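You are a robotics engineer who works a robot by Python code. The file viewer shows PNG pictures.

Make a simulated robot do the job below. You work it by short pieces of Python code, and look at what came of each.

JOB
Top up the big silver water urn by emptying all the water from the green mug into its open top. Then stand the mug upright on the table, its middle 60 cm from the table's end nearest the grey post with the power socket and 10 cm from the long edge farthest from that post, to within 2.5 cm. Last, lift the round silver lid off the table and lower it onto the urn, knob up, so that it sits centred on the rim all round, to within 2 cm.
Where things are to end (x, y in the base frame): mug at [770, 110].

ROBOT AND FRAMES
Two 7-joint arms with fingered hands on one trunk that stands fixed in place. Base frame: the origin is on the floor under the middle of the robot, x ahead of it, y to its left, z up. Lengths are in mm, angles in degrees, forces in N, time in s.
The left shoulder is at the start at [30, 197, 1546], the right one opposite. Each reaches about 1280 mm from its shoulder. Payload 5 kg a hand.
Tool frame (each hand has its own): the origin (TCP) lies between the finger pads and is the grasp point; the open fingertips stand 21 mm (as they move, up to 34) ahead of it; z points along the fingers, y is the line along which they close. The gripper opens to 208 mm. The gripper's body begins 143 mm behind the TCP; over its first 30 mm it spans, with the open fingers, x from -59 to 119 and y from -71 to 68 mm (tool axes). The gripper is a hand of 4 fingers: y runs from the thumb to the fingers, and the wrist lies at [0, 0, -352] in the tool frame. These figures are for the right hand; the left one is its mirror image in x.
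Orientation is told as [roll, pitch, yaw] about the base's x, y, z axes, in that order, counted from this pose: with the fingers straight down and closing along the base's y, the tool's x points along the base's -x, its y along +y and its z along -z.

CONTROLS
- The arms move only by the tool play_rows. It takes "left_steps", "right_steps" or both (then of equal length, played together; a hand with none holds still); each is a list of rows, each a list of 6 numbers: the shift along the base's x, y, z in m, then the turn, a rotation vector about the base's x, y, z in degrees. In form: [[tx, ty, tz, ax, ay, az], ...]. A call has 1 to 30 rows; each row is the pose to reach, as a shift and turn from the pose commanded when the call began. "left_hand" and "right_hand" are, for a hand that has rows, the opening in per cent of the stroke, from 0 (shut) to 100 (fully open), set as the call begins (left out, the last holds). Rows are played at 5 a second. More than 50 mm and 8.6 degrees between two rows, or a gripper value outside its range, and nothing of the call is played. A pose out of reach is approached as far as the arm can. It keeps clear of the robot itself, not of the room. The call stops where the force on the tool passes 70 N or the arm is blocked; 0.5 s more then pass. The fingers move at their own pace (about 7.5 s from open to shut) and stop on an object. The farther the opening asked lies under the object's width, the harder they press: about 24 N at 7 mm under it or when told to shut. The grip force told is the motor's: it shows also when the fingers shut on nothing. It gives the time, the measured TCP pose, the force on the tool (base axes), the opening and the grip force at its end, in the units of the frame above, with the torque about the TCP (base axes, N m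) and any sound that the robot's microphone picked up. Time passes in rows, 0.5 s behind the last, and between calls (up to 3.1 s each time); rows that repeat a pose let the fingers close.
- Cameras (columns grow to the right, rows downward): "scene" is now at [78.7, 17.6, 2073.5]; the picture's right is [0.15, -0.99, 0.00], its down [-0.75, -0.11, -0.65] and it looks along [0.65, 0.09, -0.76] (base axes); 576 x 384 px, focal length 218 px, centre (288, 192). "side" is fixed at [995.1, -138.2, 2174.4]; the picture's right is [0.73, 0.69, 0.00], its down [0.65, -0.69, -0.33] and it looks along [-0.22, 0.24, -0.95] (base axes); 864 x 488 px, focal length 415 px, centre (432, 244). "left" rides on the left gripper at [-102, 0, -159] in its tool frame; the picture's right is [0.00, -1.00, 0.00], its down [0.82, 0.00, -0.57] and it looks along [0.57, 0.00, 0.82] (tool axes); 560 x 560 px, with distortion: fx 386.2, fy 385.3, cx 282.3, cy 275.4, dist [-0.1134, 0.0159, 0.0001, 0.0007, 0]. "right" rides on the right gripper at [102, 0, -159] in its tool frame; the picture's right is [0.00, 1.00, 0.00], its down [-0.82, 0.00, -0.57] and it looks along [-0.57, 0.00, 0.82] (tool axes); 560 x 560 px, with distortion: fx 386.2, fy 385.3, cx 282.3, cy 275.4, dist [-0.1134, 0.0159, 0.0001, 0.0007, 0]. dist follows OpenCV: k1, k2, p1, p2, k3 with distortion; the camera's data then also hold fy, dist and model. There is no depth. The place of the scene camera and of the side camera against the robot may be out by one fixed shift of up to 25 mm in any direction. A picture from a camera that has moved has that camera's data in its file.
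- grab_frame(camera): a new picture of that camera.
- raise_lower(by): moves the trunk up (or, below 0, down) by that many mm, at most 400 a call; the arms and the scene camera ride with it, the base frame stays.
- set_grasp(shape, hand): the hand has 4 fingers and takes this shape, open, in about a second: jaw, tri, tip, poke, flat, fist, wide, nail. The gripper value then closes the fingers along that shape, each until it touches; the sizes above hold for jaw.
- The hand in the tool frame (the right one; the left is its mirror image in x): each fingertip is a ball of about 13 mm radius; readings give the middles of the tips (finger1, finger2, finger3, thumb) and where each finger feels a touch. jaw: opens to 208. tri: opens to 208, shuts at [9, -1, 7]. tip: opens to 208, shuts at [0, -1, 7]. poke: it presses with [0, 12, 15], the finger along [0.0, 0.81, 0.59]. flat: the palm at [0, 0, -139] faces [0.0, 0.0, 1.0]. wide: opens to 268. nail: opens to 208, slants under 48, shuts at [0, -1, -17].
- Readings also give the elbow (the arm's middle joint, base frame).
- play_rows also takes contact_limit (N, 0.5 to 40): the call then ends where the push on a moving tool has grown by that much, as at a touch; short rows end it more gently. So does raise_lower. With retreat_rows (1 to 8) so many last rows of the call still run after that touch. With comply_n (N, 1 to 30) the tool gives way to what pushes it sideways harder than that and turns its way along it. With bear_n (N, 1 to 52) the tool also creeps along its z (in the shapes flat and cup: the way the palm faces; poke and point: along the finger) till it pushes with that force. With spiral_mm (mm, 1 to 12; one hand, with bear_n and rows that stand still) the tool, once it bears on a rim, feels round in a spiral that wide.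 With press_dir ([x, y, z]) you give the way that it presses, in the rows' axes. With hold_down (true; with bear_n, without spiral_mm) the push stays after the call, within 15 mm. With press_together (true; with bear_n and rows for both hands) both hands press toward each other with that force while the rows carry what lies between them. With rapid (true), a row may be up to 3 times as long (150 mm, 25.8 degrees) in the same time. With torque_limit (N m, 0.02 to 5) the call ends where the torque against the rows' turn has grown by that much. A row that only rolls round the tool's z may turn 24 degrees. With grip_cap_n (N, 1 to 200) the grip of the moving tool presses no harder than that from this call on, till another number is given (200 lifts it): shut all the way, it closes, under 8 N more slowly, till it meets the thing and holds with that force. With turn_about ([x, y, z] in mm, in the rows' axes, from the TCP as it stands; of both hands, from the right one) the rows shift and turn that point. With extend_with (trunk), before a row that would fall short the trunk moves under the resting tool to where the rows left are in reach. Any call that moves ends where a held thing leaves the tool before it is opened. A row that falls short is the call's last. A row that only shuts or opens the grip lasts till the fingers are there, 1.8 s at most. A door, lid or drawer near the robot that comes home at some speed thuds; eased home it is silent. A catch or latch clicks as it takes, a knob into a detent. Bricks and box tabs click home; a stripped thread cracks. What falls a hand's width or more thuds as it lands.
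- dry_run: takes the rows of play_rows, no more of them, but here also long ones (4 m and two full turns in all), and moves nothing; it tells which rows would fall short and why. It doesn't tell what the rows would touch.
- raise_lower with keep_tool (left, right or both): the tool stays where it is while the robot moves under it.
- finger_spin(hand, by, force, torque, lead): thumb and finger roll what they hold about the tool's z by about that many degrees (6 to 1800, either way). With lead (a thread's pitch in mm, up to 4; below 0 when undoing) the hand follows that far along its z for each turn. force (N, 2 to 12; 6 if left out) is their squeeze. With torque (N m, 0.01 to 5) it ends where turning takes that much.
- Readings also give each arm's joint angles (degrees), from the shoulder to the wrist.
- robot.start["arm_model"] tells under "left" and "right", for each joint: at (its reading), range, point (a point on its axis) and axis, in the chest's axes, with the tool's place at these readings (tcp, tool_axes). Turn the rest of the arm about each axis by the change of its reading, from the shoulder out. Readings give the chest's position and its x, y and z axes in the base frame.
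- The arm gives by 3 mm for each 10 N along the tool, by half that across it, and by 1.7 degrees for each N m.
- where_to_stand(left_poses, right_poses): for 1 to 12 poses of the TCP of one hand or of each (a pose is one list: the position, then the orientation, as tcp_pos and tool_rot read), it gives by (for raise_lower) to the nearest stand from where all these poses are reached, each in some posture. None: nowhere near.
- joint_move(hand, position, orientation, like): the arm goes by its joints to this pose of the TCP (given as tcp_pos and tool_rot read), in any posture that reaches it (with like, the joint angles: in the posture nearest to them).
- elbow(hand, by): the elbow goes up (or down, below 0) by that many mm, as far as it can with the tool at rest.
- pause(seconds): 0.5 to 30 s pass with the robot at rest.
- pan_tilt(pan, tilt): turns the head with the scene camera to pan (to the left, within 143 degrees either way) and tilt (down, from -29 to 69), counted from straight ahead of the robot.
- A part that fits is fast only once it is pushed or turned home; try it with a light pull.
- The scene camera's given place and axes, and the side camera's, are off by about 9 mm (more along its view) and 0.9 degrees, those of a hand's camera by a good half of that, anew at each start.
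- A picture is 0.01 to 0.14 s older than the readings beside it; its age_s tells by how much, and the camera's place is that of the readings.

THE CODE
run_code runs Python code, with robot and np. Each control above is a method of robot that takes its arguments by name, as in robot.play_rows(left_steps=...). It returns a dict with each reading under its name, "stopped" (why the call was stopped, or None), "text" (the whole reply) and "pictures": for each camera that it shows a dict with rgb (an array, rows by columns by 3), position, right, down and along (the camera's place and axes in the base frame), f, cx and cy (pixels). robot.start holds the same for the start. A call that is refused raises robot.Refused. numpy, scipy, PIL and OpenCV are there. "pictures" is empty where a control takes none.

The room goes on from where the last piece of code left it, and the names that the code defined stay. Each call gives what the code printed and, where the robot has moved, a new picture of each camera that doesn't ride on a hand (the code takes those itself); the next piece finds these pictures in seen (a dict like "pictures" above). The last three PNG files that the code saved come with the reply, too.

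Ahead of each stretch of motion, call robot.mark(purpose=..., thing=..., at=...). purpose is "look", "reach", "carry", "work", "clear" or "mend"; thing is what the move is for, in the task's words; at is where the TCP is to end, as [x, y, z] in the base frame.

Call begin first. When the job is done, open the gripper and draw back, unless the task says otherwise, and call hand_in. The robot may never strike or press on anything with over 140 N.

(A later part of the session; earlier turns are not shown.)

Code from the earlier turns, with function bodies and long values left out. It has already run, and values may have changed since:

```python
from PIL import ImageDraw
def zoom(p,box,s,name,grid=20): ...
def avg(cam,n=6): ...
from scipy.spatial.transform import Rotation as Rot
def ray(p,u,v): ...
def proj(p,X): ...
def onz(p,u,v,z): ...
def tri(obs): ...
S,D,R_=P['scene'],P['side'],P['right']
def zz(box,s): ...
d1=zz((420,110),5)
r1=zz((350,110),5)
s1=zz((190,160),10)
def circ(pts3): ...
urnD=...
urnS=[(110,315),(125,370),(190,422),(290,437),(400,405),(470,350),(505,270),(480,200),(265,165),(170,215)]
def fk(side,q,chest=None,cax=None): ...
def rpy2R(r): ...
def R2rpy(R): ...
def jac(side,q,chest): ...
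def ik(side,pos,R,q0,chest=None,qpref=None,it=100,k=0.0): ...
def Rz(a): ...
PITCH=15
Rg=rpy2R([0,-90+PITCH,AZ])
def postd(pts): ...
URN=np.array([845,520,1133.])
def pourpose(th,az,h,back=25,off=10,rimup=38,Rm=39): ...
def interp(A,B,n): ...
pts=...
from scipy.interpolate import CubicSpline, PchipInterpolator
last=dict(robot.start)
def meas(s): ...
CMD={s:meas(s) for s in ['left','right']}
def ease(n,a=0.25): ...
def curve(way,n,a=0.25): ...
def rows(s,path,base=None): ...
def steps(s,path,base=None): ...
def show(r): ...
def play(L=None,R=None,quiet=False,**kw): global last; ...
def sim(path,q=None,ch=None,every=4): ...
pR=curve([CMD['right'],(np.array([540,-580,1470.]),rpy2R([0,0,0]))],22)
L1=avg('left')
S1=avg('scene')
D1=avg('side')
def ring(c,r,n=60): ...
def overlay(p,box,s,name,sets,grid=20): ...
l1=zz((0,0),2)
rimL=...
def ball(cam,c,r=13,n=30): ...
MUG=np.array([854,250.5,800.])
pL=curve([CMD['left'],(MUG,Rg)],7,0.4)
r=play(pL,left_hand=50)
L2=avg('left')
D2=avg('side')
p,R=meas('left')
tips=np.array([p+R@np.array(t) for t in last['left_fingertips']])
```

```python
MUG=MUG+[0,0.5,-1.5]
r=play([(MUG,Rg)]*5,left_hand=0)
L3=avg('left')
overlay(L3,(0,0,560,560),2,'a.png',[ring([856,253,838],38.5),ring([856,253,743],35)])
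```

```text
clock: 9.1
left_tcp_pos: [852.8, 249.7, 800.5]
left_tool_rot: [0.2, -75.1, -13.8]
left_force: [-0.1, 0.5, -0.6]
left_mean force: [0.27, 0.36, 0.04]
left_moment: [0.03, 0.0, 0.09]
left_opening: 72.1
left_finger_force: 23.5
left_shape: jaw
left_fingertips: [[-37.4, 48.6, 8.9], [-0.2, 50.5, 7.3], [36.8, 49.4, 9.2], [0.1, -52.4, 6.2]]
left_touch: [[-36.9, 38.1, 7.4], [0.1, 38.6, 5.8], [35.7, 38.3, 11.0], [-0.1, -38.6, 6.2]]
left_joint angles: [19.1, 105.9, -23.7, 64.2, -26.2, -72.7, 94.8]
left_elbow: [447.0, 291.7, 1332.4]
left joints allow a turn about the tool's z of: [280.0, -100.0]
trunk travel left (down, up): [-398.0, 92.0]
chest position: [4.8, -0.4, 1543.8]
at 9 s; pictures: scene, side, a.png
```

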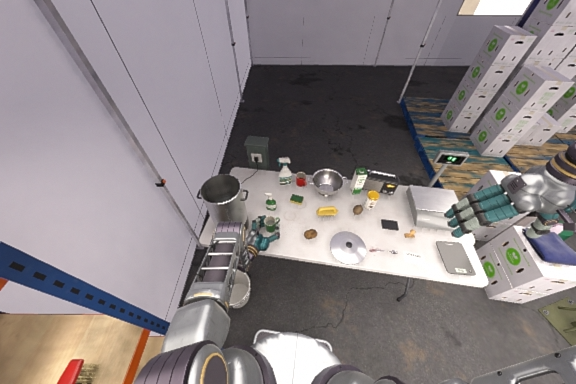

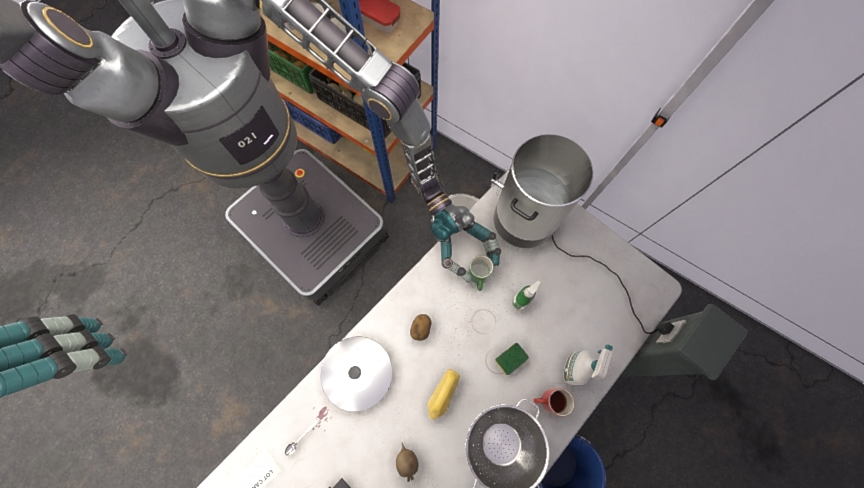

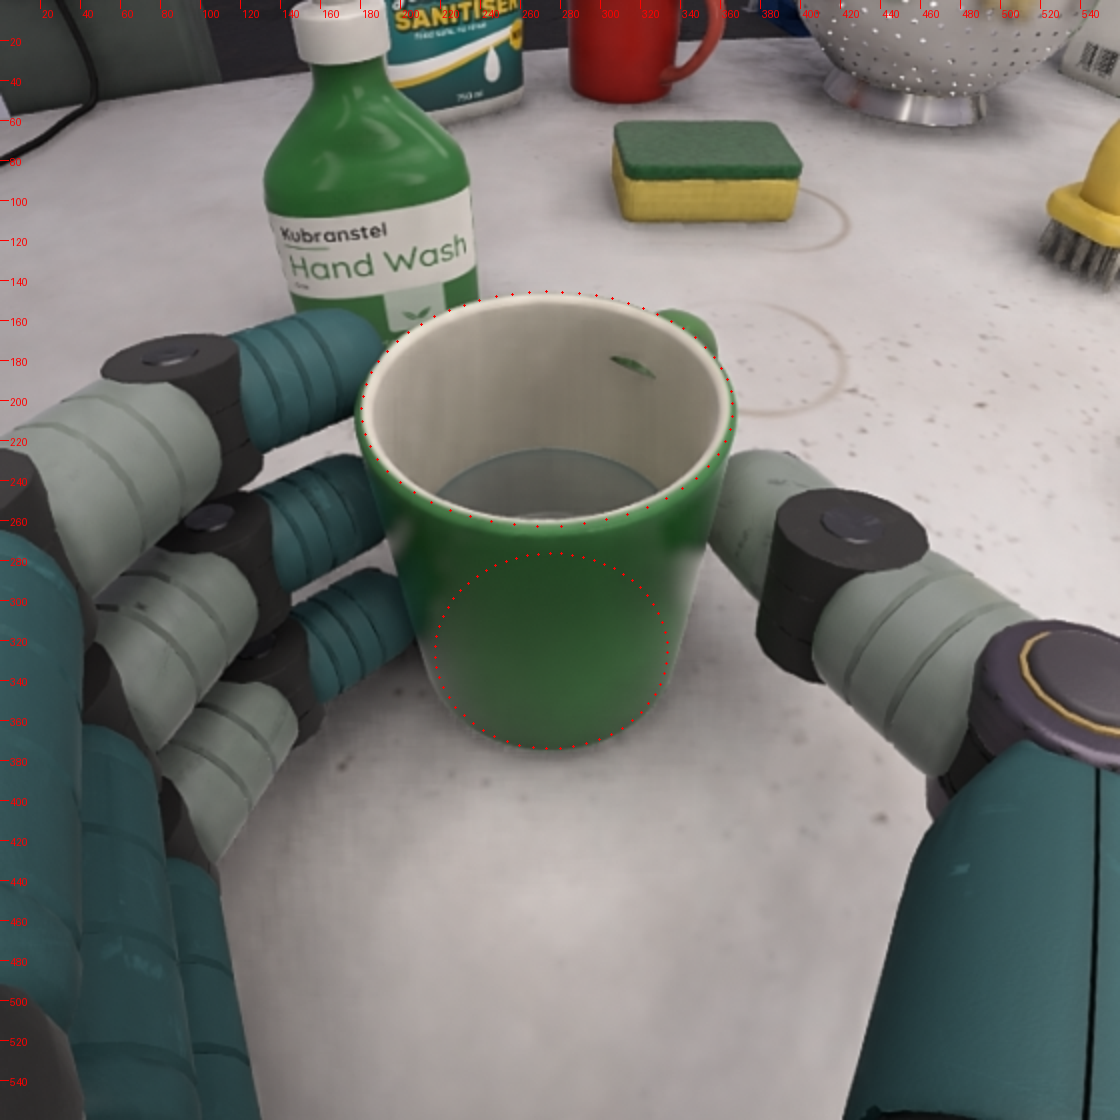

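```python
URN=np.array([845,520,1131.]); PAZ=15
def handpts():
    H=[]
    def cap(a,b,r):
        for t in np.linspace(0,1,8): H.append([*(np.array(a)*(1-t)+np.array(b)*t),r])
    cap((0,-52,6),(0,-80,-80),18); cap((0,-80,-80),(0,-40,-150),18)
    for x in (-37,0,37): cap((x,50,8),(x,80,-65),17); cap((x,80,-65),(x,40,-145),17)
    for x in (-45,0,45):
        for y in (-55,0,55): cap((x,y,-155),(x,y,-205),20)
    cap((0,0,-220),(0,0,-352),55); cap((-60,0,-165),(-102,0,-165),28)
    return np.array(H)
HP=handpts()
Rm0=rpy2R([0,-90+PITCH,0])
MP=np.array([[*(Rm0.T@q),1] for z in (-58,-10,38) for q in ring([2,0,z],39,16)]+[[*(Rm0.T@np.array([r_*np.cos(-0.63),r_*np.sin(-0.63),z])),7] for r_,z in ((50,28),(65,15),(68,0),(60,-25))])
def urnclear(p,R,H):
    X=H[:,:3]@R.T+p; rho=np.linalg.norm(X[:,:2]-URN[:2],axis=1); dz=np.maximum(X[:,2]-URN[2],0)
    d=np.hypot(rho-111,dz)-H[:,3]
    hp=np.linspace([828,374,1085],[888,379,1085],5)
    dh=np.linalg.norm(X[:,None]-hp[None],axis=2).min(1)-H[:,3]-7
    return round(min(d.min(),dh.min()))
hf=PchipInterpolator([0,45,75,90,130],[145,95,62,52,45])
for th in [0,20,45,60,75,90,110,130]:
    pp=pourpose(th,PAZ,float(hf(th))); print(th,pp[0],pp[1][:,2].round(2)*100,urnclear(*pp,HP),urnclear(*pp,MP))
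Ra=lambda az: rpy2R([0,-90+PITCH,az])
P0=pourpose(0,PAZ,145)
pL=curve([CMD['left'],(np.array([850,243,880.]),Ra(-12)),(np.array([838,230,1070.]),Ra(-2)),(np.array([828,275,1212.]),Ra(5)),(np.array([822,410,1248.]),Ra(11)),P0],28,0.25)
print(steps('left',pL),[min(urnclear(p,R,HP),urnclear(p,R,MP)) for p,R in pL]); q=sim(pL)
sim([pourpose(th,PAZ,float(hf(th))) for th in range(5,131,5)],q)
print(robot.dry_run(left_steps=rows('left',pL))['text'])
```

```text
0 [ 818.  578. 1238.] [ 93.  25. -26.] 52 49
20 [ 813.5  587.7 1231.3] [ 89.  34. -30.] 68 45
45 [ 811.4  592.  1226.7] [ 83.  46. -30.] 49 31
60 [ 812.3  590.2 1223.2] [ 80.  53. -27.] 31 29
75 [ 814.7  585.1 1220.8] [ 77.  59. -23.] 17 37
90 [ 818.4  577.1 1222. ] [ 75.  64. -17.] 10 43
110 [ 825.   562.9 1227.6] [74. 67. -7.] 11 53
130 [ 832.7  546.3 1230.3] [73. 68.  4.] 18 63
(np.float64(36.5), np.float64(1.9)) [51, 53, 55, 58, 62, 66, 71, 60, 46, 46, 53, 57, 56, 62, 72, 78, 67, 57, 54, 58, 58, 59, 68, 69, 61, 55, 50, 49]
0 [853.8 250.6 802.1] [ 19.3 106.2 -24.   62.9 -26.7 -71.7  95.6] 0.0 elbow [ 446.8  291.  1328.3] 227
4 [850.  243.1 879.2] [ 14.6  96.4 -22.1  79.3 -23.7 -76.2  92. ] 0.0 elbow [ 481.  289. 1412.] 231
8 [ 842.4  232.4 1003.9] [  8.2  82.4 -18.2 100.  -15.2 -80.   86.8] 0.0 elbow [ 502.1  279.2 1538.6] 235
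12 [ 833.9  239.1 1134.8] [  2.9  67.8 -15.5 115.4  -6.1 -79.8  83.7] 0.0 elbow [ 486.7  275.9 1667.7] 236
16 [ 826.1  300.6 1226.3] [  1.9  55.7 -16.6 122.9  -2.8 -76.   83.7] 0.0 elbow [ 447.2  299.9 1757.7] 223
20 [ 821.2  434.3 1248. ] [  8.4  50.5 -21.2 120.7  -9.2 -71.3  88.1] 0.0 elbow [ 417.4  357.1 1777.2] 195
24 [ 818.5  546.2 1242.6] [ 15.2  50.  -24.3 114.3 -16.2 -67.6  93.4] 0.0 elbow [ 402.6  402.4 1765.1] 169
27 [ 818.  578. 1238.] [ 17.3  50.4 -25.  111.8 -18.4 -66.6  95.2] 0.0 elbow [ 399.6  415.3 1757.3] 162
0 [ 816.6  580.9 1236. ] [ 15.5  50.7 -26.6 112.1 -16.4 -65.8  90.9] 0.0 elbow [ 404.3  405.1 1759.6] 168
4 [ 812.7  589.2 1230.2] [  7.8  53.  -33.  112.8  -6.8 -63.5  73.6] 0.0 elbow [ 426.2  356.7 1762.2] 196
8 [ 811.4  592.  1226.7] [ -0.3  57.6 -39.4 112.8   4.4 -62.4  56.8] 0.0 elbow [ 451.4  296.3 1751. ] 225
12 [ 812.9  588.8 1222. ] [ -7.8  64.9 -45.2 111.5  16.5 -61.8  40.8] 0.0 elbow [ 475.5  226.6 1720.5] 251
16 [ 817.   580.  1220.9] [-14.2  73.5 -50.2 109.2  28.9 -61.   24.8] 0.0 elbow [ 489.8  154.8 1676.2] 270
20 [ 823.2  566.8 1226.5] [-19.4  82.3 -54.7 106.4  40.4 -60.1   8. ] 0.0 elbow [ 491.4   90.5 1625.6] 281
24 [ 830.7  550.6 1229.9] [-22.7  91.  -58.4 102.9  50.6 -60.1  -9.5] 0.0 elbow [ 484.3   42.1 1568. ] 286
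25 [ 832.7  546.3 1230.3] [-23.3  93.1 -59.3 102.   52.8 -60.3 -14. ] 0.0 elbow [ 481.6   32.9 1553.3] 287
every row is in reach
left fingertips at the last pose, as now bent (base frame): [[821.0, 628.0, 1272.0], [811.0, 626.0, 1237.0], [803.0, 623.0, 1201.0], [836.0, 527.0, 1237.0]]
at 9 s; pictures: scene, side
```

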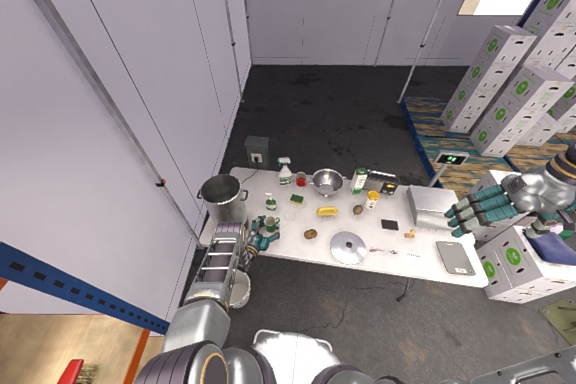

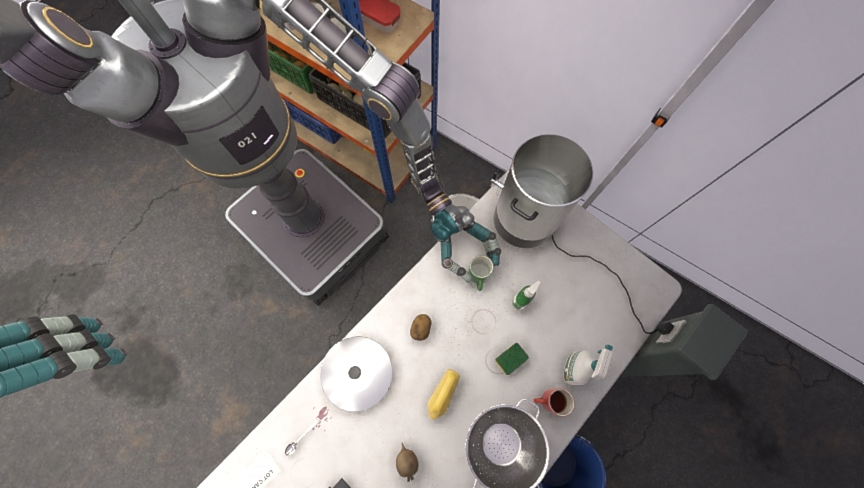

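```python
robot.mark(purpose='carry',thing='green mug',at=[float(v) for v in P0[0]])
r=play(pL)
L4=avg('left'); D4=avg('side'); S4=avg('scene')
p,R=meas('left'); tips=np.array([p+R@np.array(t) for t in last['left_fingertips']])
overlay(L4,(0,0,560,560),2,'a.png',[ring(URN,112,120)])
overlay(D4,(470,70,630,230),6,'b.png',[ball(D1,t) for t in tips]+[ring(URN,112)])
```

```text
clock: 15.9
left_tcp_pos: [816.4, 578.2, 1237.4]
left_tool_rot: [1.3, -75.0, 13.8]
left_force: [0.6, -0.3, -5.2]
left_moment: [0.01, 0.08, 0.0]
left_opening: 71.5
left_finger_force: 23.6
left_shape: jaw
left_fingertips: [[-37.0, 48.5, 8.1], [-0.8, 48.3, 8.0], [37.1, 47.7, 7.8], [0.6, -50.0, 4.5]]
left_touch: [[-37.0, 37.7, 6.3], [-0.7, 38.7, 6.4], [35.6, 37.7, 11.2], [-0.7, -39.0, 6.3]]
left_joint angles: [16.6, 50.0, -25.8, 113.2, -18.1, -67.7, 95.0]
left_elbow: [399.7, 414.0, 1761.7]
left joints allow a turn about the tool's z of: [350.0, -230.0]
trunk travel left (down, up): [-398.0, 92.0]
chest position: [5.9, 0.7, 1543.7]
at 16 s; pictures: scene, side, a.png, b.png
```

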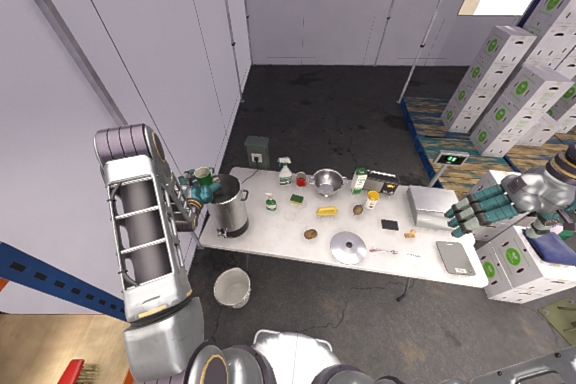

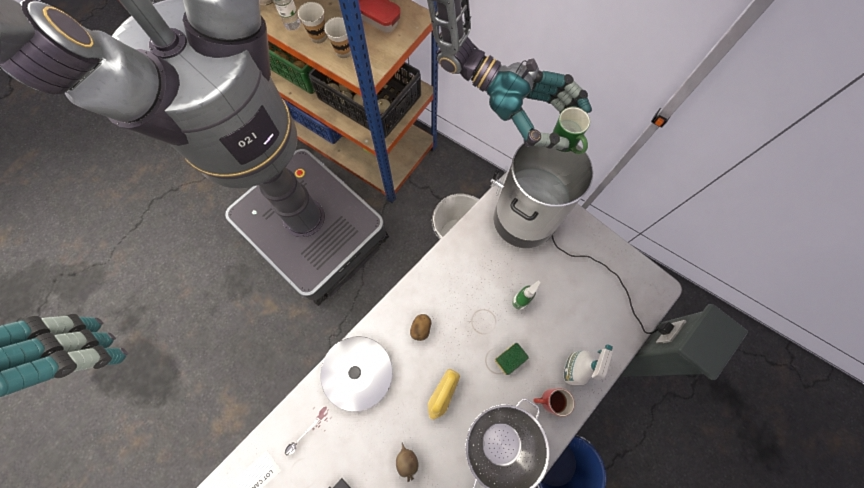

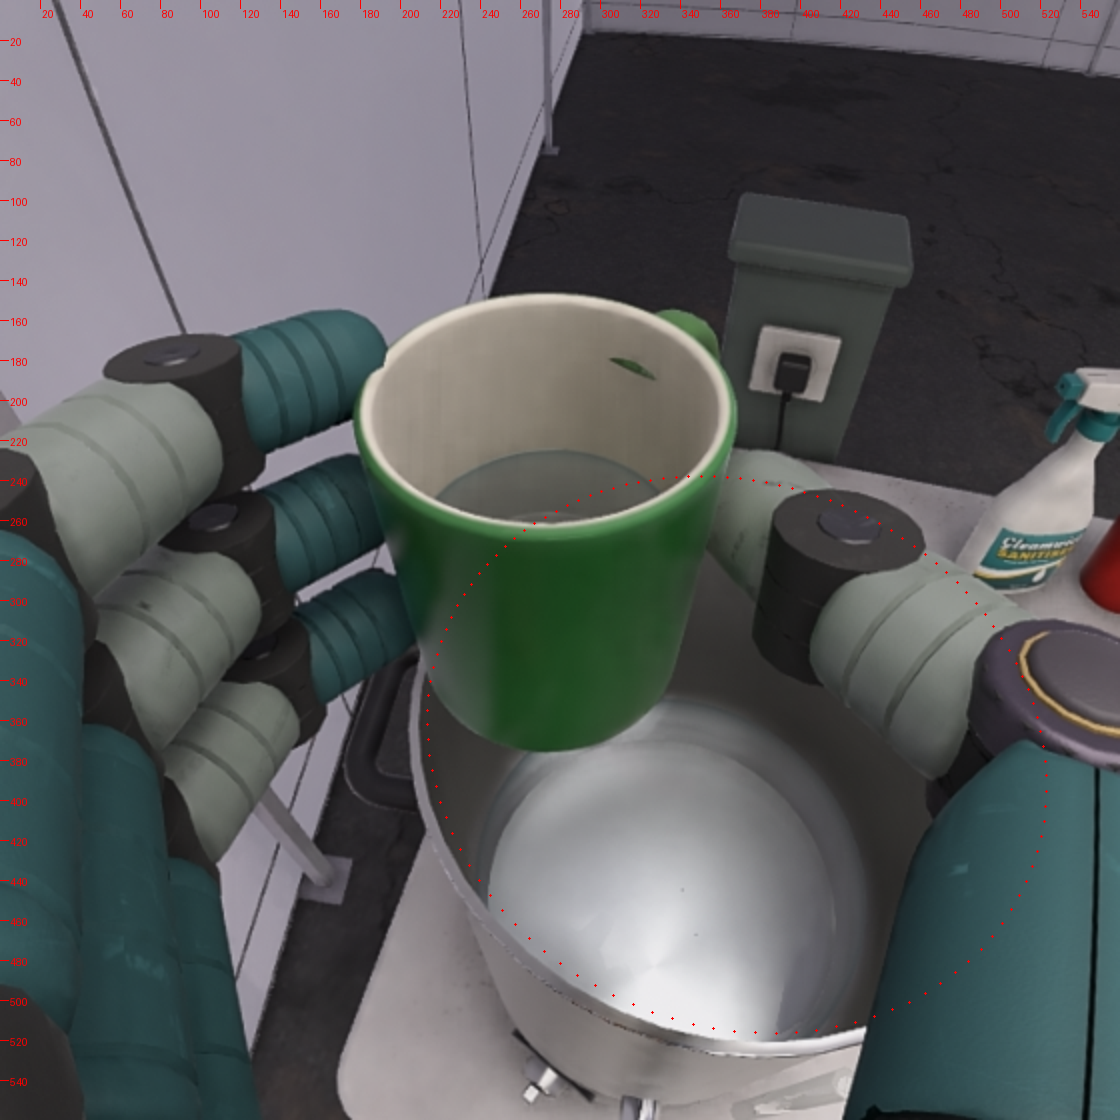

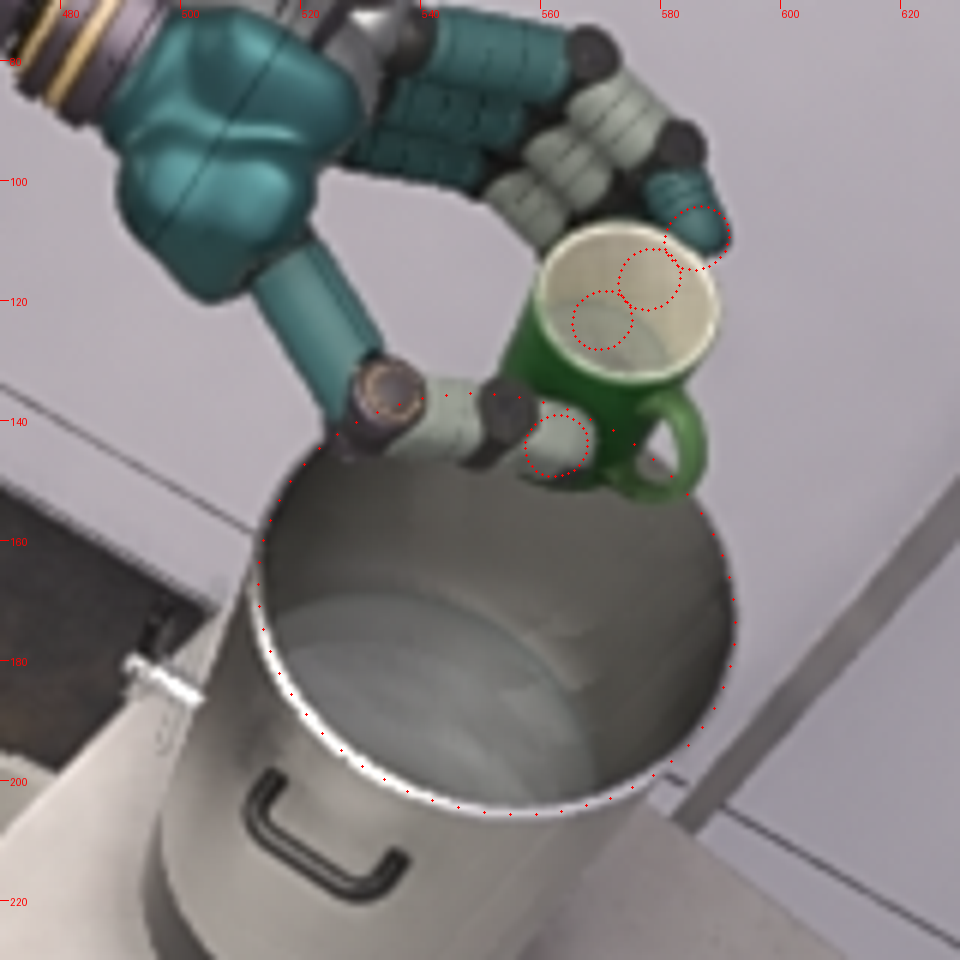

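```python
urnL=[(410,700),(413,780),(435,858),(478,928),(545,988),(620,1028),(700,1050),(780,1056),(850,1047)]
for z in [1115,1120,1125,1130,1135]:
    print(z,circ([onz(L4,*l1(*q),z) for q in urnL]),circ([onz(D,*d1(*q),z) for q in urnD]),circ([onz(S,*s1(*q),z) for q in urnS]))
URN=np.array([843,523,1127.])
hf=PchipInterpolator([0,45,75,90,130],[149,100,72,64,52])
ths=np.r_[3,9,16.5,24,31.5,38,43.5,48,52,55.5,59,62,65,68,71,74,77,80,83.5,87.5,92,97.5,103.5,110,116,121,124,125,125,125]
pP=[pourpose(t,PAZ,float(hf(t))) for t in ths]
print(len(pP),steps('left',pP),[min(urnclear(p,R,HP),urnclear(p,R,MP)) for p,R in pP])
print(robot.dry_run(left_steps=rows('left',pP))['text'])
```

```text
1115 [849.2 522.2 121.3   0.5] [841.6 531.6 115.3   1. ] [862.8 529.5 112.4   0.9]
1120 [846.2 522.6 119.    0.5] [842.3 528.4 114.8   1. ] [858.7 526.9 111.8   0.9]
1125 [843.2 523.  116.7   0.5] [843.1 525.3 114.2   1. ] [854.6 524.2 111.3   0.9]
1130 [840.3 523.4 114.4   0.4] [843.8 522.1 113.7   1. ] [850.5 521.5 110.7   0.9]
1135 [837.3 523.8 112.1   0.4] [844.5 519.  113.2   1. ] [846.4 518.9 110.1   0.9]
30 (np.float64(5.7), np.float64(7.5)) [53, 52, 50, 47, 43, 39, 36, 35, 34, 35, 35, 36, 33, 31, 29, 27, 25, 24, 23, 22, 21, 21, 20, 21, 21, 22, 23, 24, 24, 24]
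every row is in reach
left fingertips at the last pose, as now bent (base frame): [[873.0, 514.0, 1251.0], [852.0, 535.0, 1274.0], [832.0, 558.0, 1295.0], [811.0, 578.0, 1193.0]]
at 16 s; pictures: scene, side
```

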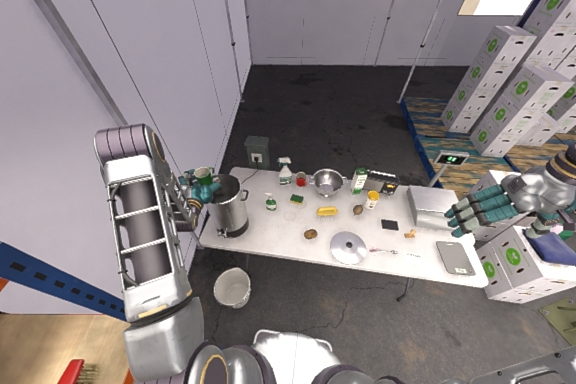

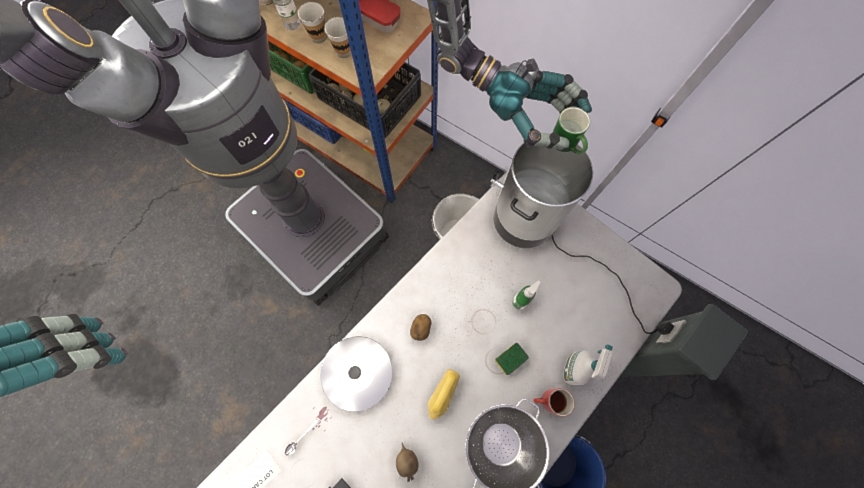

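```python
robot.mark(purpose='work',thing='green mug: pour its water into the urn',at=[float(v) for v in pP[-1][0]])
r=play(pP)
L5=avg('left',2); D5=avg('side',2)
overlay(L5,(0,0,560,560),2,'a.png',[ring(URN,114,120)])
overlay(D5,(470,70,630,260),5,'b.png',[])
```

```text
clock: 22.7
left_tcp_pos: [826.8, 552.3, 1234.7]
left_tool_rot: [91.1, 36.0, -46.4]
left_force: [0.4, 0.4, -3.4]
left_mean force: [0.04, 0.19, -2.89]
left_moment: [-0.03, 0.01, -0.02]
left_opening: 71.7
left_finger_force: 24.1
left_shape: jaw
left_fingertips: [[-37.0, 48.5, 8.1], [-0.8, 48.3, 8.0], [37.1, 47.7, 7.8], [0.6, -50.0, 4.5]]
left_touch: [[-37.2, 37.2, 5.4], [-0.4, 37.2, 5.6], [36.9, 37.9, 11.0], [0.1, -38.8, 6.3]]
left_joint angles: [-23.4, 90.7, -58.9, 104.8, 50.0, -60.8, -7.9]
left_elbow: [483.5, 43.1, 1570.0]
left joints allow a turn about the tool's z of: [190.0, -300.0]
trunk travel left (down, up): [-398.0, 92.0]
chest position: [6.3, -1.7, 1544.0]
at 23 s; pictures: scene, side, a.png, b.png
```

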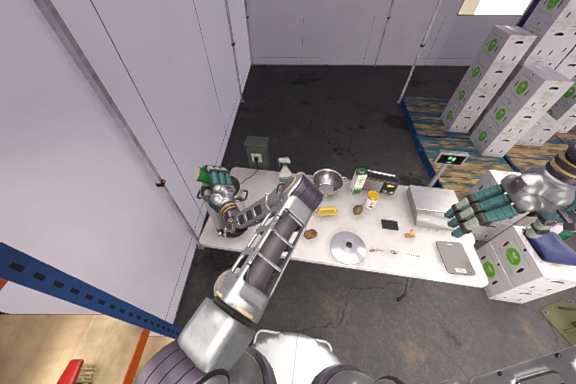

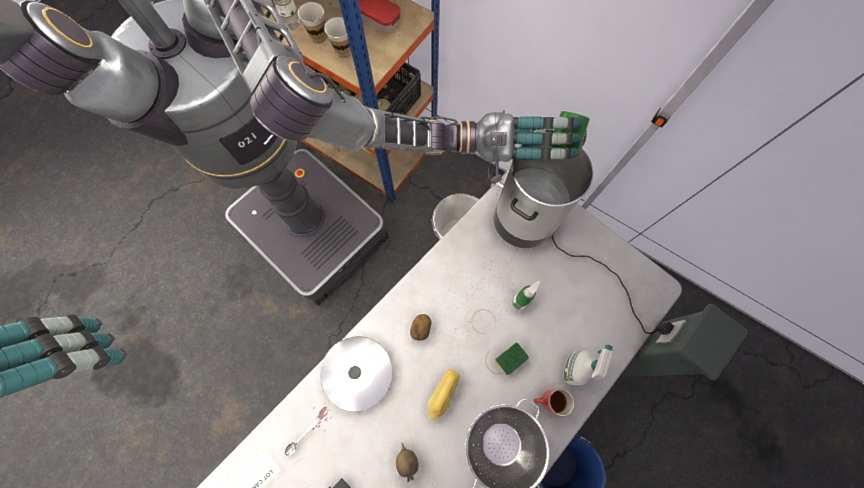

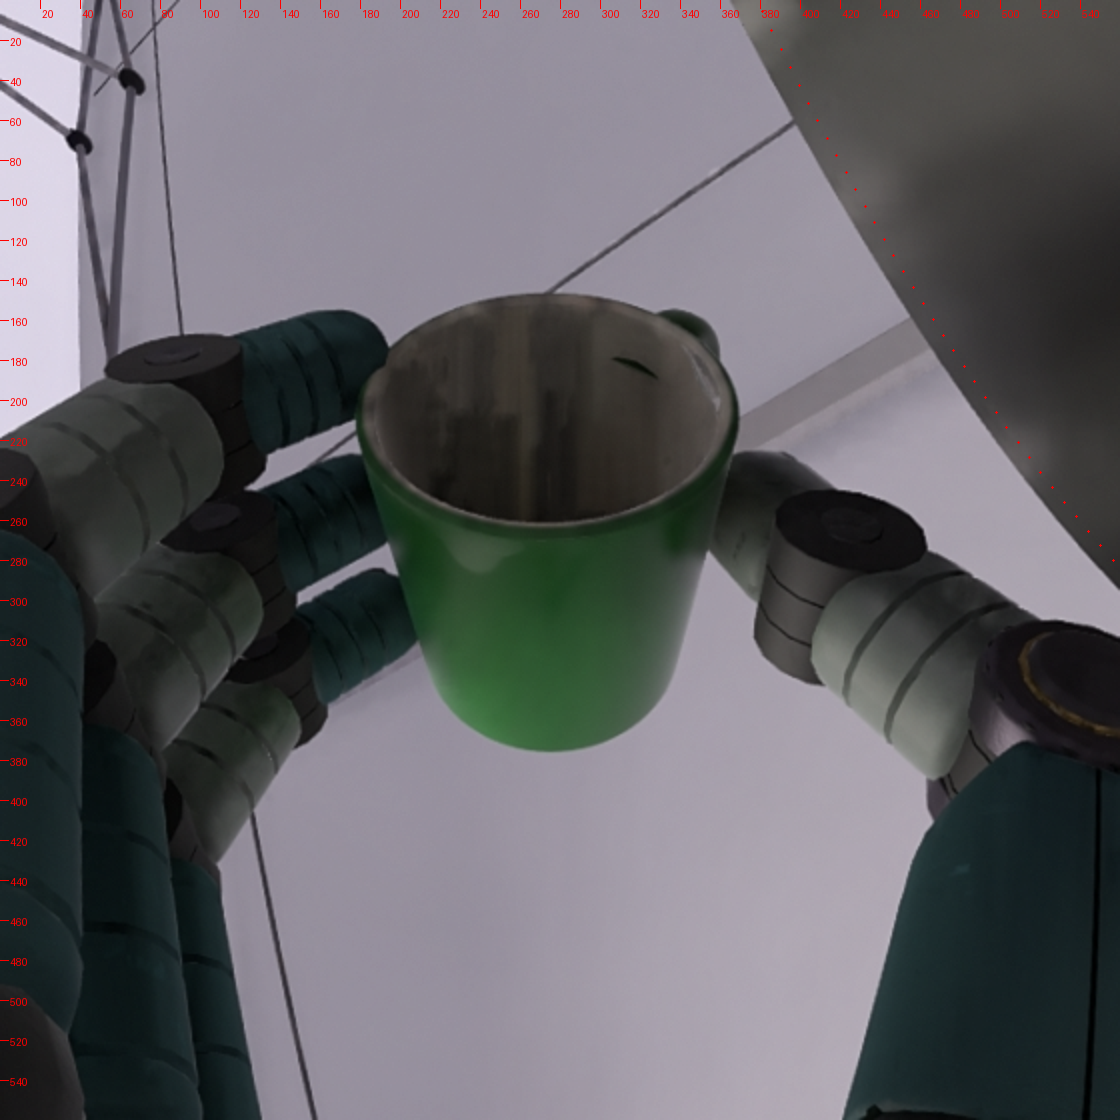

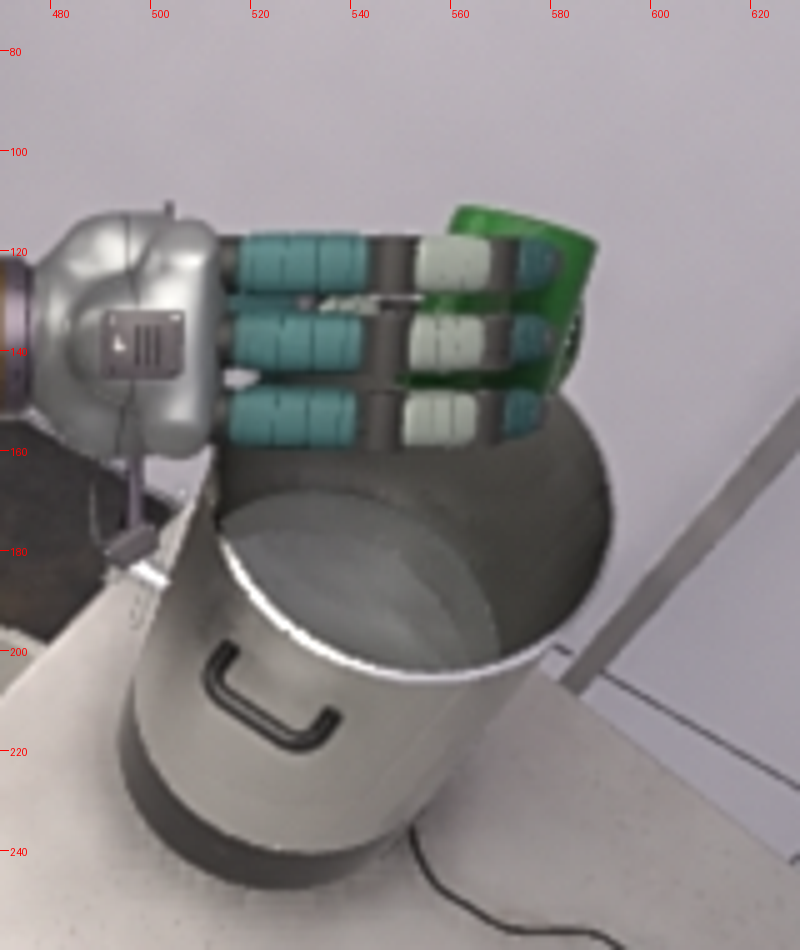

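```python
L5=avg('left',4)
p=dict(L5); p['rgb']=np.clip(L5['rgb'].astype(float)*2,0,255).astype(np.uint8); zoom(p,(260,120,460,280),5,'a.png')
TGT=np.array([768.,110.5,798.5]); TAZ=-12
def tilt(th,az): return pourpose(th,az,0)[1]
way=[CMD['left'],(np.array([822,555,1245.]),tilt(90,15)),(np.array([818,520,1252.]),tilt(50,12)),(np.array([810,410,1250.]),tilt(15,6)),(np.array([795,250,1200.]),Ra(-2)),(np.array([775,135,1000.]),Ra(-9)),(TGT+[0,0,60],Ra(TAZ)),(TGT+[0,0,14],Ra(TAZ))]
pL=curve(way,30,0.15)
print(steps('left',pL),[min(urnclear(p,R,HP),urnclear(p,R,MP)) for p,R in pL]); q=sim(pL,every=3)
X=HP[:,:3]@Ra(TAZ).T+TGT; print('potato',(np.linalg.norm(X-[838,-27,770],axis=1)-HP[:,3]).min()-46,'lowest',(X[:,2]-HP[:,3])[X[:,0]>640].min())
print(robot.dry_run(left_steps=rows('left',pL))['text'])
```

```text
(np.float64(44.9), np.float64(10.3)) [24, 24, 27, 30, 36, 43, 50, 60, 69, 76, 73, 59, 55, 62, 62, 67, 84, 88, 95, 107, 124, 137, 147, 162, 182, 207, 213, 214, 214, 214]
0 [ 828.3  553.8 1234.2] [-22.7  90.2 -58.6 104.   49.3 -60.   -7.2] 0.0 elbow [ 486.2   43.3 1575.1] 287
3 [ 823.7  555.  1242.1] [-20.9  79.7 -54.5 108.6  39.  -59.4  11.5] 0.0 elbow [ 487.2   85.7 1650.1] 282
6 [ 820.1  544.8 1249.5] [-14.9  65.2 -47.4 114.2  21.7 -60.6  35.6] 0.0 elbow [ 470.6  173.8 1738. ] 267
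9 [ 816.8  505.4 1251.9] [ -6.4  54.9 -38.6 118.8   4.3 -64.1  57.7] 0.0 elbow [ 442.1  260.4 1784.7] 240
12 [ 811.2  425.6 1250.4] [  0.3  51.  -29.5 122.9  -7.5 -69.9  75.7] 0.0 elbow [ 426.3  308.3 1792.8] 218
15 [ 802.2  318.3 1230.6] [  2.   53.8 -22.7 125.7 -12.4 -76.4  83.9] 0.0 elbow [ 439.6  308.3 1770.3] 220
18 [ 791.3  223.9 1177.4] [  1.4  62.7 -17.7 124.4 -11.2 -83.4  84.3] 0.0 elbow [ 474.3  278.6 1709.3] 235
21 [ 780.1  158.6 1068.3] [  2.3  77.3 -15.5 115.5 -10.9 -88.1  82.4] 0.0 elbow [ 505.8  244.  1596. ] 248
24 [771.6 122.4 949.8] [  4.7  91.5 -15.6 101.8 -12.9 -88.3  82.2] 0.0 elbow [ 505.4  222.6 1477.8] 255
27 [768.  110.5 840. ] [  8.4 104.1 -16.8  85.3 -14.5 -85.   83.3] 0.0 elbow [ 478.1  213.1 1371.7] 257
29 [768.  110.5 812.5] [  9.5 107.3 -17.1  80.4 -14.6 -83.6  83.7] 0.0 elbow [ 466.9  211.8 1345.3] 257
potato 52.92330033870097 lowest 743.6901920664843
every row is in reach
left fingertips at the last pose, as now bent (base frame): [[793.0, 152.0, 847.0], [784.0, 155.0, 811.0], [775.0, 156.0, 775.0], [761.0, 58.0, 812.0]]
at 23 s; pictures: scene, side, a.png
```

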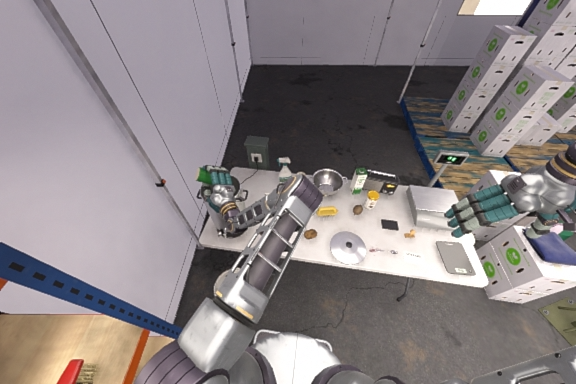

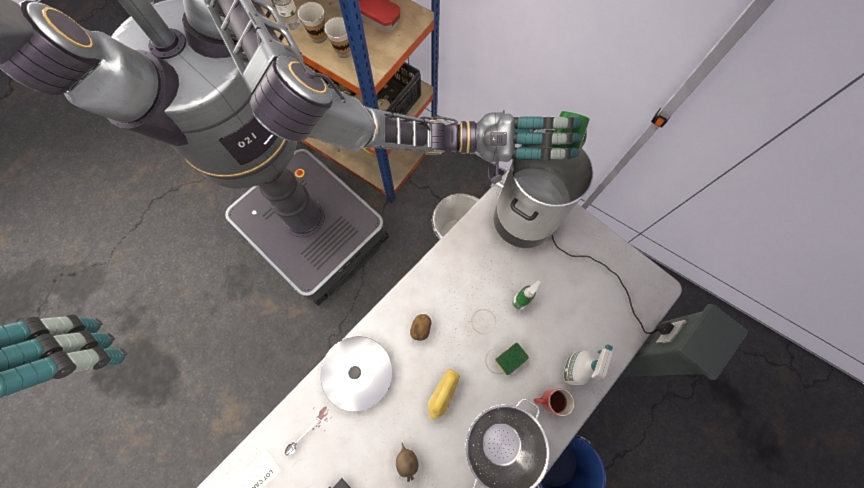

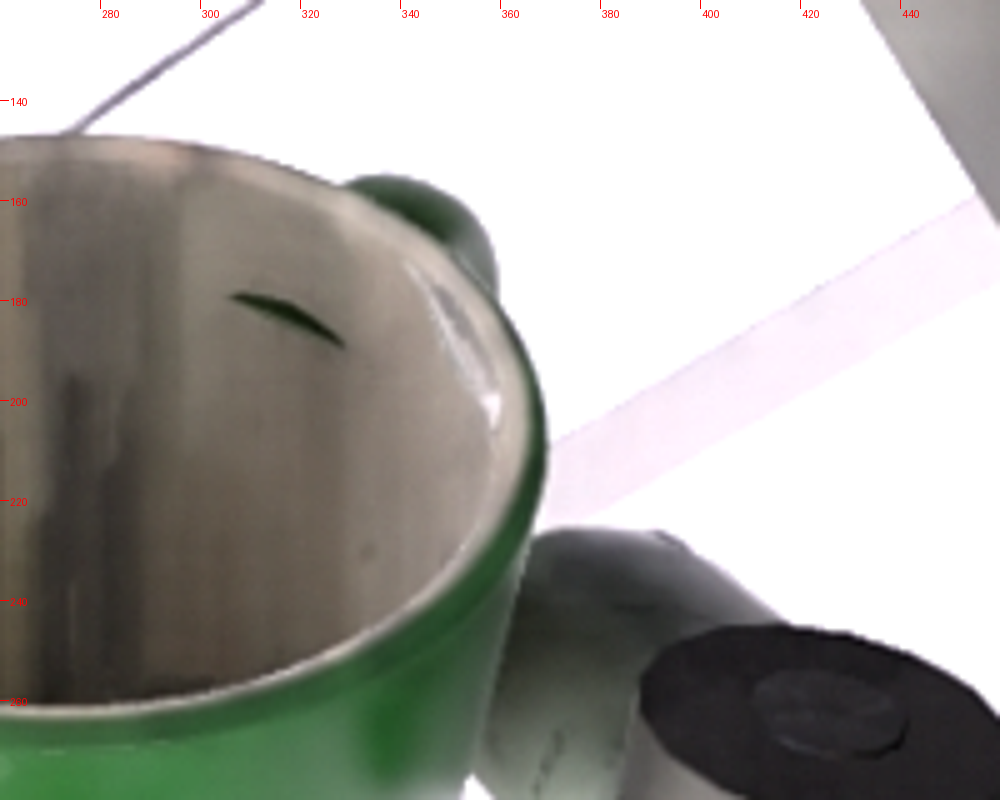

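```python
def curve(way,n,a=0.25,w=5.5):
    ps=np.array([x[0] for x in way],float); Rs=Rot.from_matrix([x[1] for x in way])
    d=np.linalg.norm(np.diff(ps,axis=0),axis=1); an=np.degrees((Rs[1:]*Rs[:-1].inv()).magnitude())
    s=np.r_[0,np.cumsum(np.hypot(d,an*w)+1e-6)]; s/=s[-1]
    f=PchipInterpolator(s,ps); g=PchipInterpolator(s,(Rs*Rs[0].inv()).as_rotvec())
    tt=np.linspace(0,1,400); Rt=Rot.from_rotvec(g(tt))
    ds=(np.linalg.norm(np.diff(f(tt),axis=0),axis=1)**3+(w*np.degrees((Rt[1:]*Rt[:-1].inv()).magnitude()))**3)**(1/3); u=np.r_[0,np.cumsum(ds)]; u/=u[-1]
    return [(f(t),Rot.from_rotvec(g(t)).as_matrix()@way[0][1]) for t in np.interp(ease(n,a),u,tt)]
pL=curve(way,30,0.15); st=steps('left',pL); print(st,min(min(urnclear(p,R,HP),urnclear(p,R,MP)) for p,R in pL))
assert st[0]<49.5 and st[1]<8.55
robot.mark(purpose='carry',thing='green mug',at=[768,110,799])
r=play(pL)
L6=avg('left'); D6=avg('side'); S6=avg('scene')
overlay(L6,(0,0,560,560),2,'a.png',[ring([770,110,742],36),np.linspace([670,-100,742],[670,400,742],60)])
overlay(D6,(310,200,510,420),5,'b.png',[ring([770,110,852],39),np.linspace([670,-400,742],[670,400,742],60)])
```

```text
(np.float64(45.9), np.float64(8.4)) 24
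clock: 29.2
left_tcp_pos: [768.5, 109.0, 813.4]
left_tool_rot: [1.4, -75.1, -13.2]
left_force: [0.3, -0.4, -2.9]
left_moment: [0.0, 0.1, -0.03]
left_opening: 71.7
left_finger_force: 24.1
left_shape: jaw
left_fingertips: [[-37.0, 48.5, 8.1], [-0.8, 48.3, 8.0], [37.1, 47.7, 7.8], [0.6, -50.0, 4.5]]
left_touch: [[-37.0, 37.9, 6.2], [-0.4, 39.2, 6.0], [36.6, 38.3, 10.2], [-0.3, -38.8, 6.1]]
left_joint angles: [8.9, 107.3, -16.9, 81.2, -13.8, -84.6, 83.2]
left_elbow: [467.1, 209.9, 1350.1]
left joints allow a turn about the tool's z of: [280.0, -130.0]
trunk travel left (down, up): [-398.0, 92.0]
chest position: [5.9, -0.9, 1544.0]
at 30 s; pictures: scene, side, a.png, b.png
```

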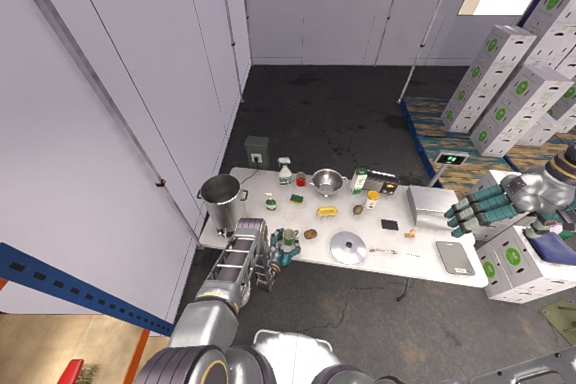

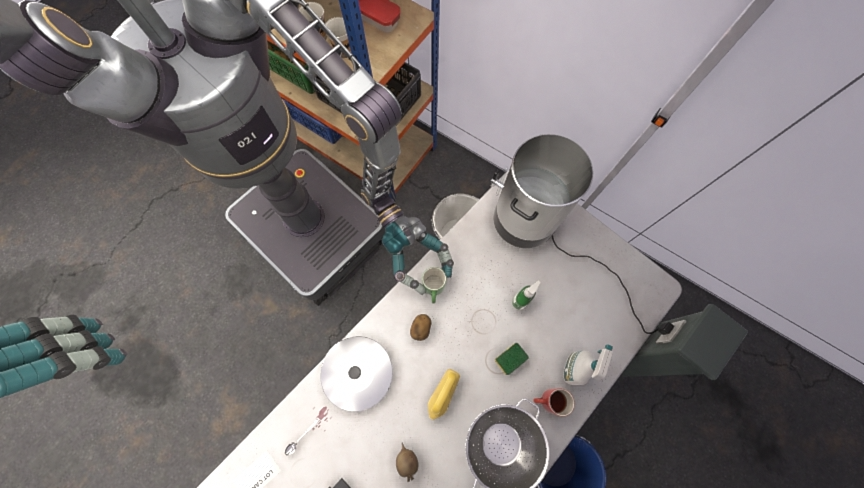

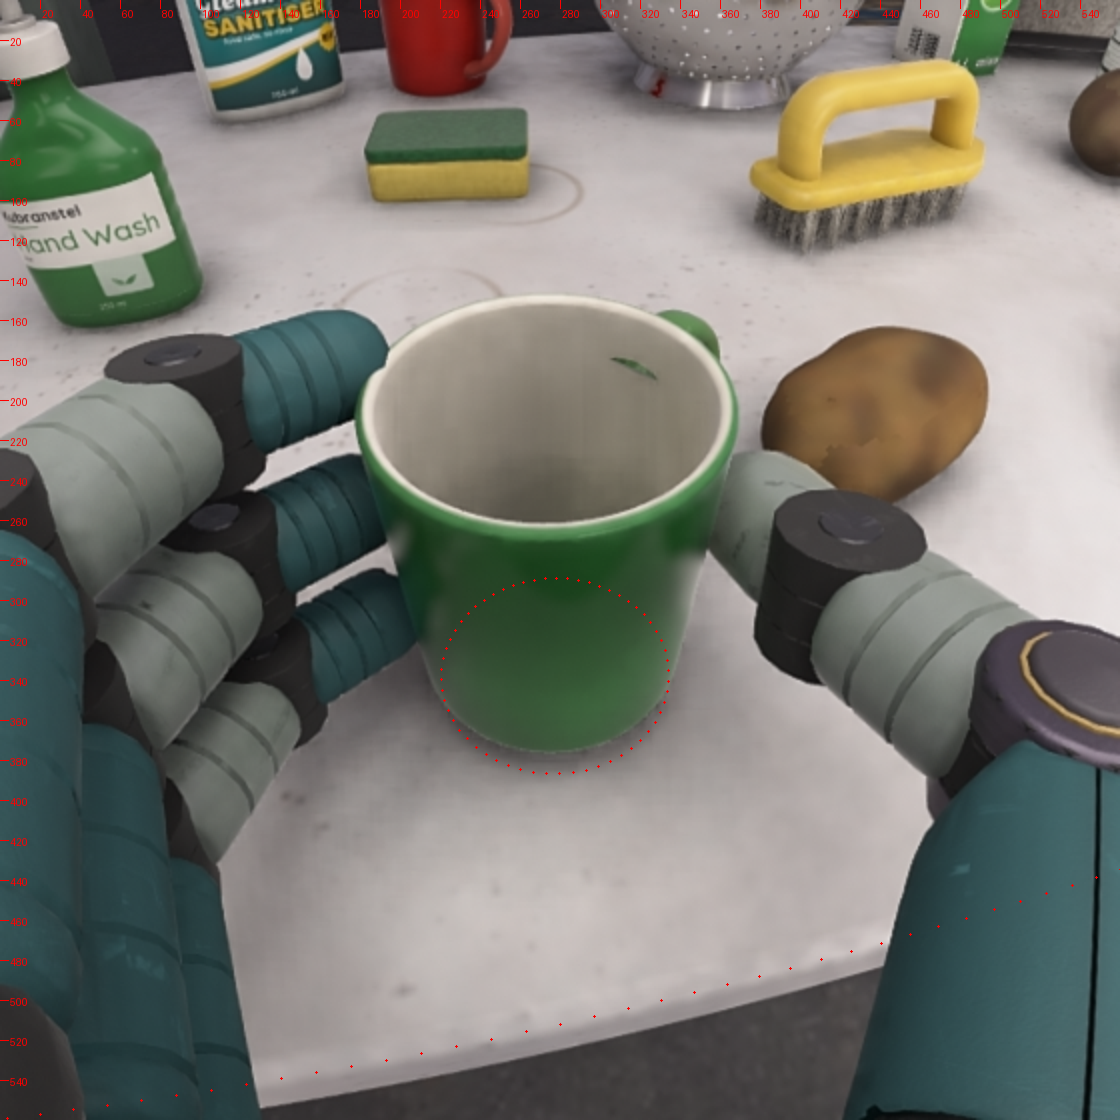

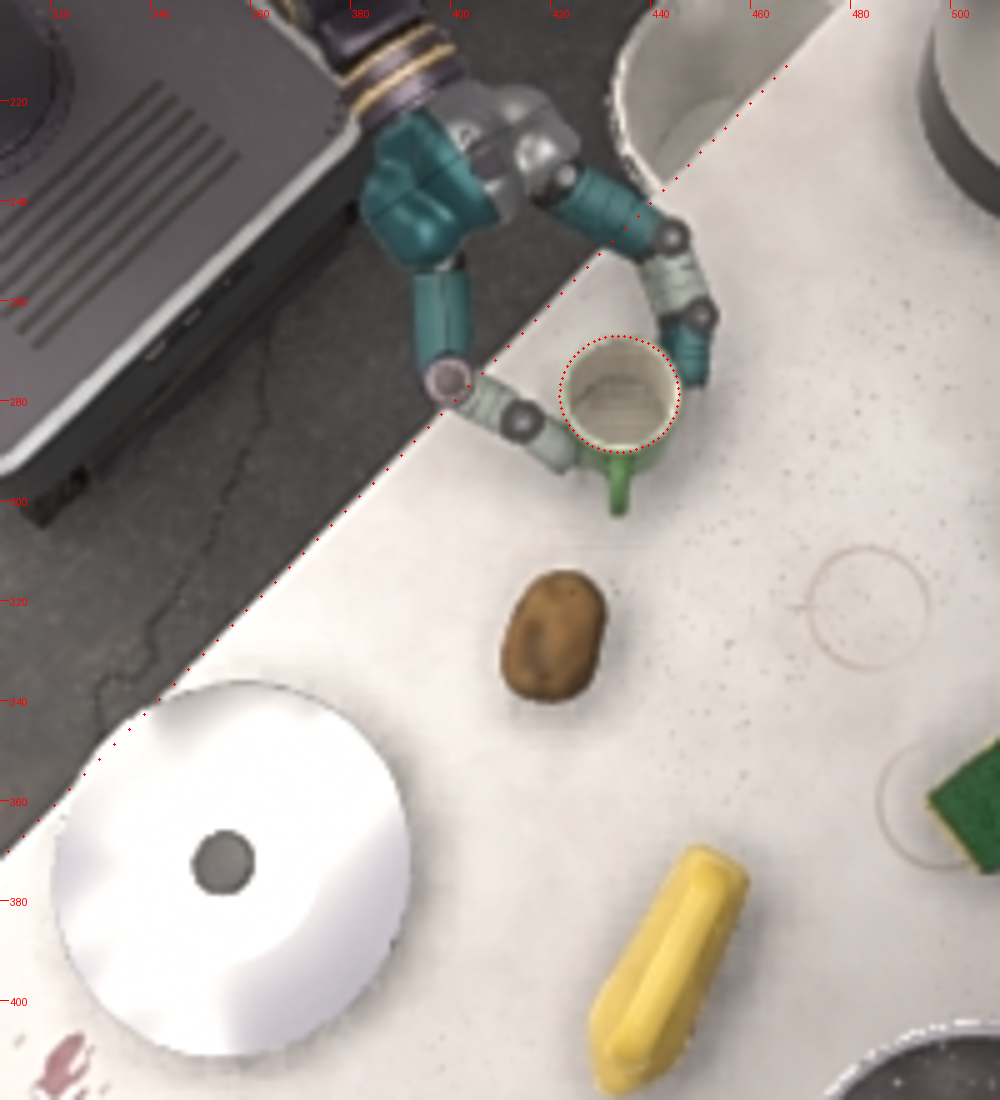

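```python
c,Rc=CMD['left']
r=play([(c+[0,0.5,-d],Rc) for d in (4,8,11,13,15,17,19)],contact_limit=3)
```

```text
clock: 31.7
left_tcp_pos: [765.5, 109.6, 799.6]
left_tool_rot: [0.5, -74.8, -12.3]
left_force: [0.3, 0.6, -0.9]
left_moment: [-0.03, 0.07, 0.02]
left_opening: 71.7
left_finger_force: 24.5
left_shape: jaw
left_fingertips: [[-37.0, 48.5, 8.1], [-0.8, 48.3, 8.0], [37.1, 47.7, 7.8], [0.6, -50.0, 4.5]]
left_touch: [[-37.1, 37.9, 6.0], [0.0, 38.9, 5.7], [36.5, 38.2, 10.9], [0.5, -39.1, 5.4]]
left_joint angles: [9.7, 108.6, -17.0, 79.1, -14.3, -83.7, 83.5]
left_elbow: [461.9, 212.3, 1336.4]
left joints allow a turn about the tool's z of: [270.0, -130.0]
trunk travel left (down, up): [-399.0, 91.0]
chest position: [5.7, -0.9, 1543.9]
stopped in row 6 (left hand): the force on the tool changed by as much as was asked; the commanded pose now lies on the row's line, as far along as the tool got
at 32 s; pictures: scene, side
```

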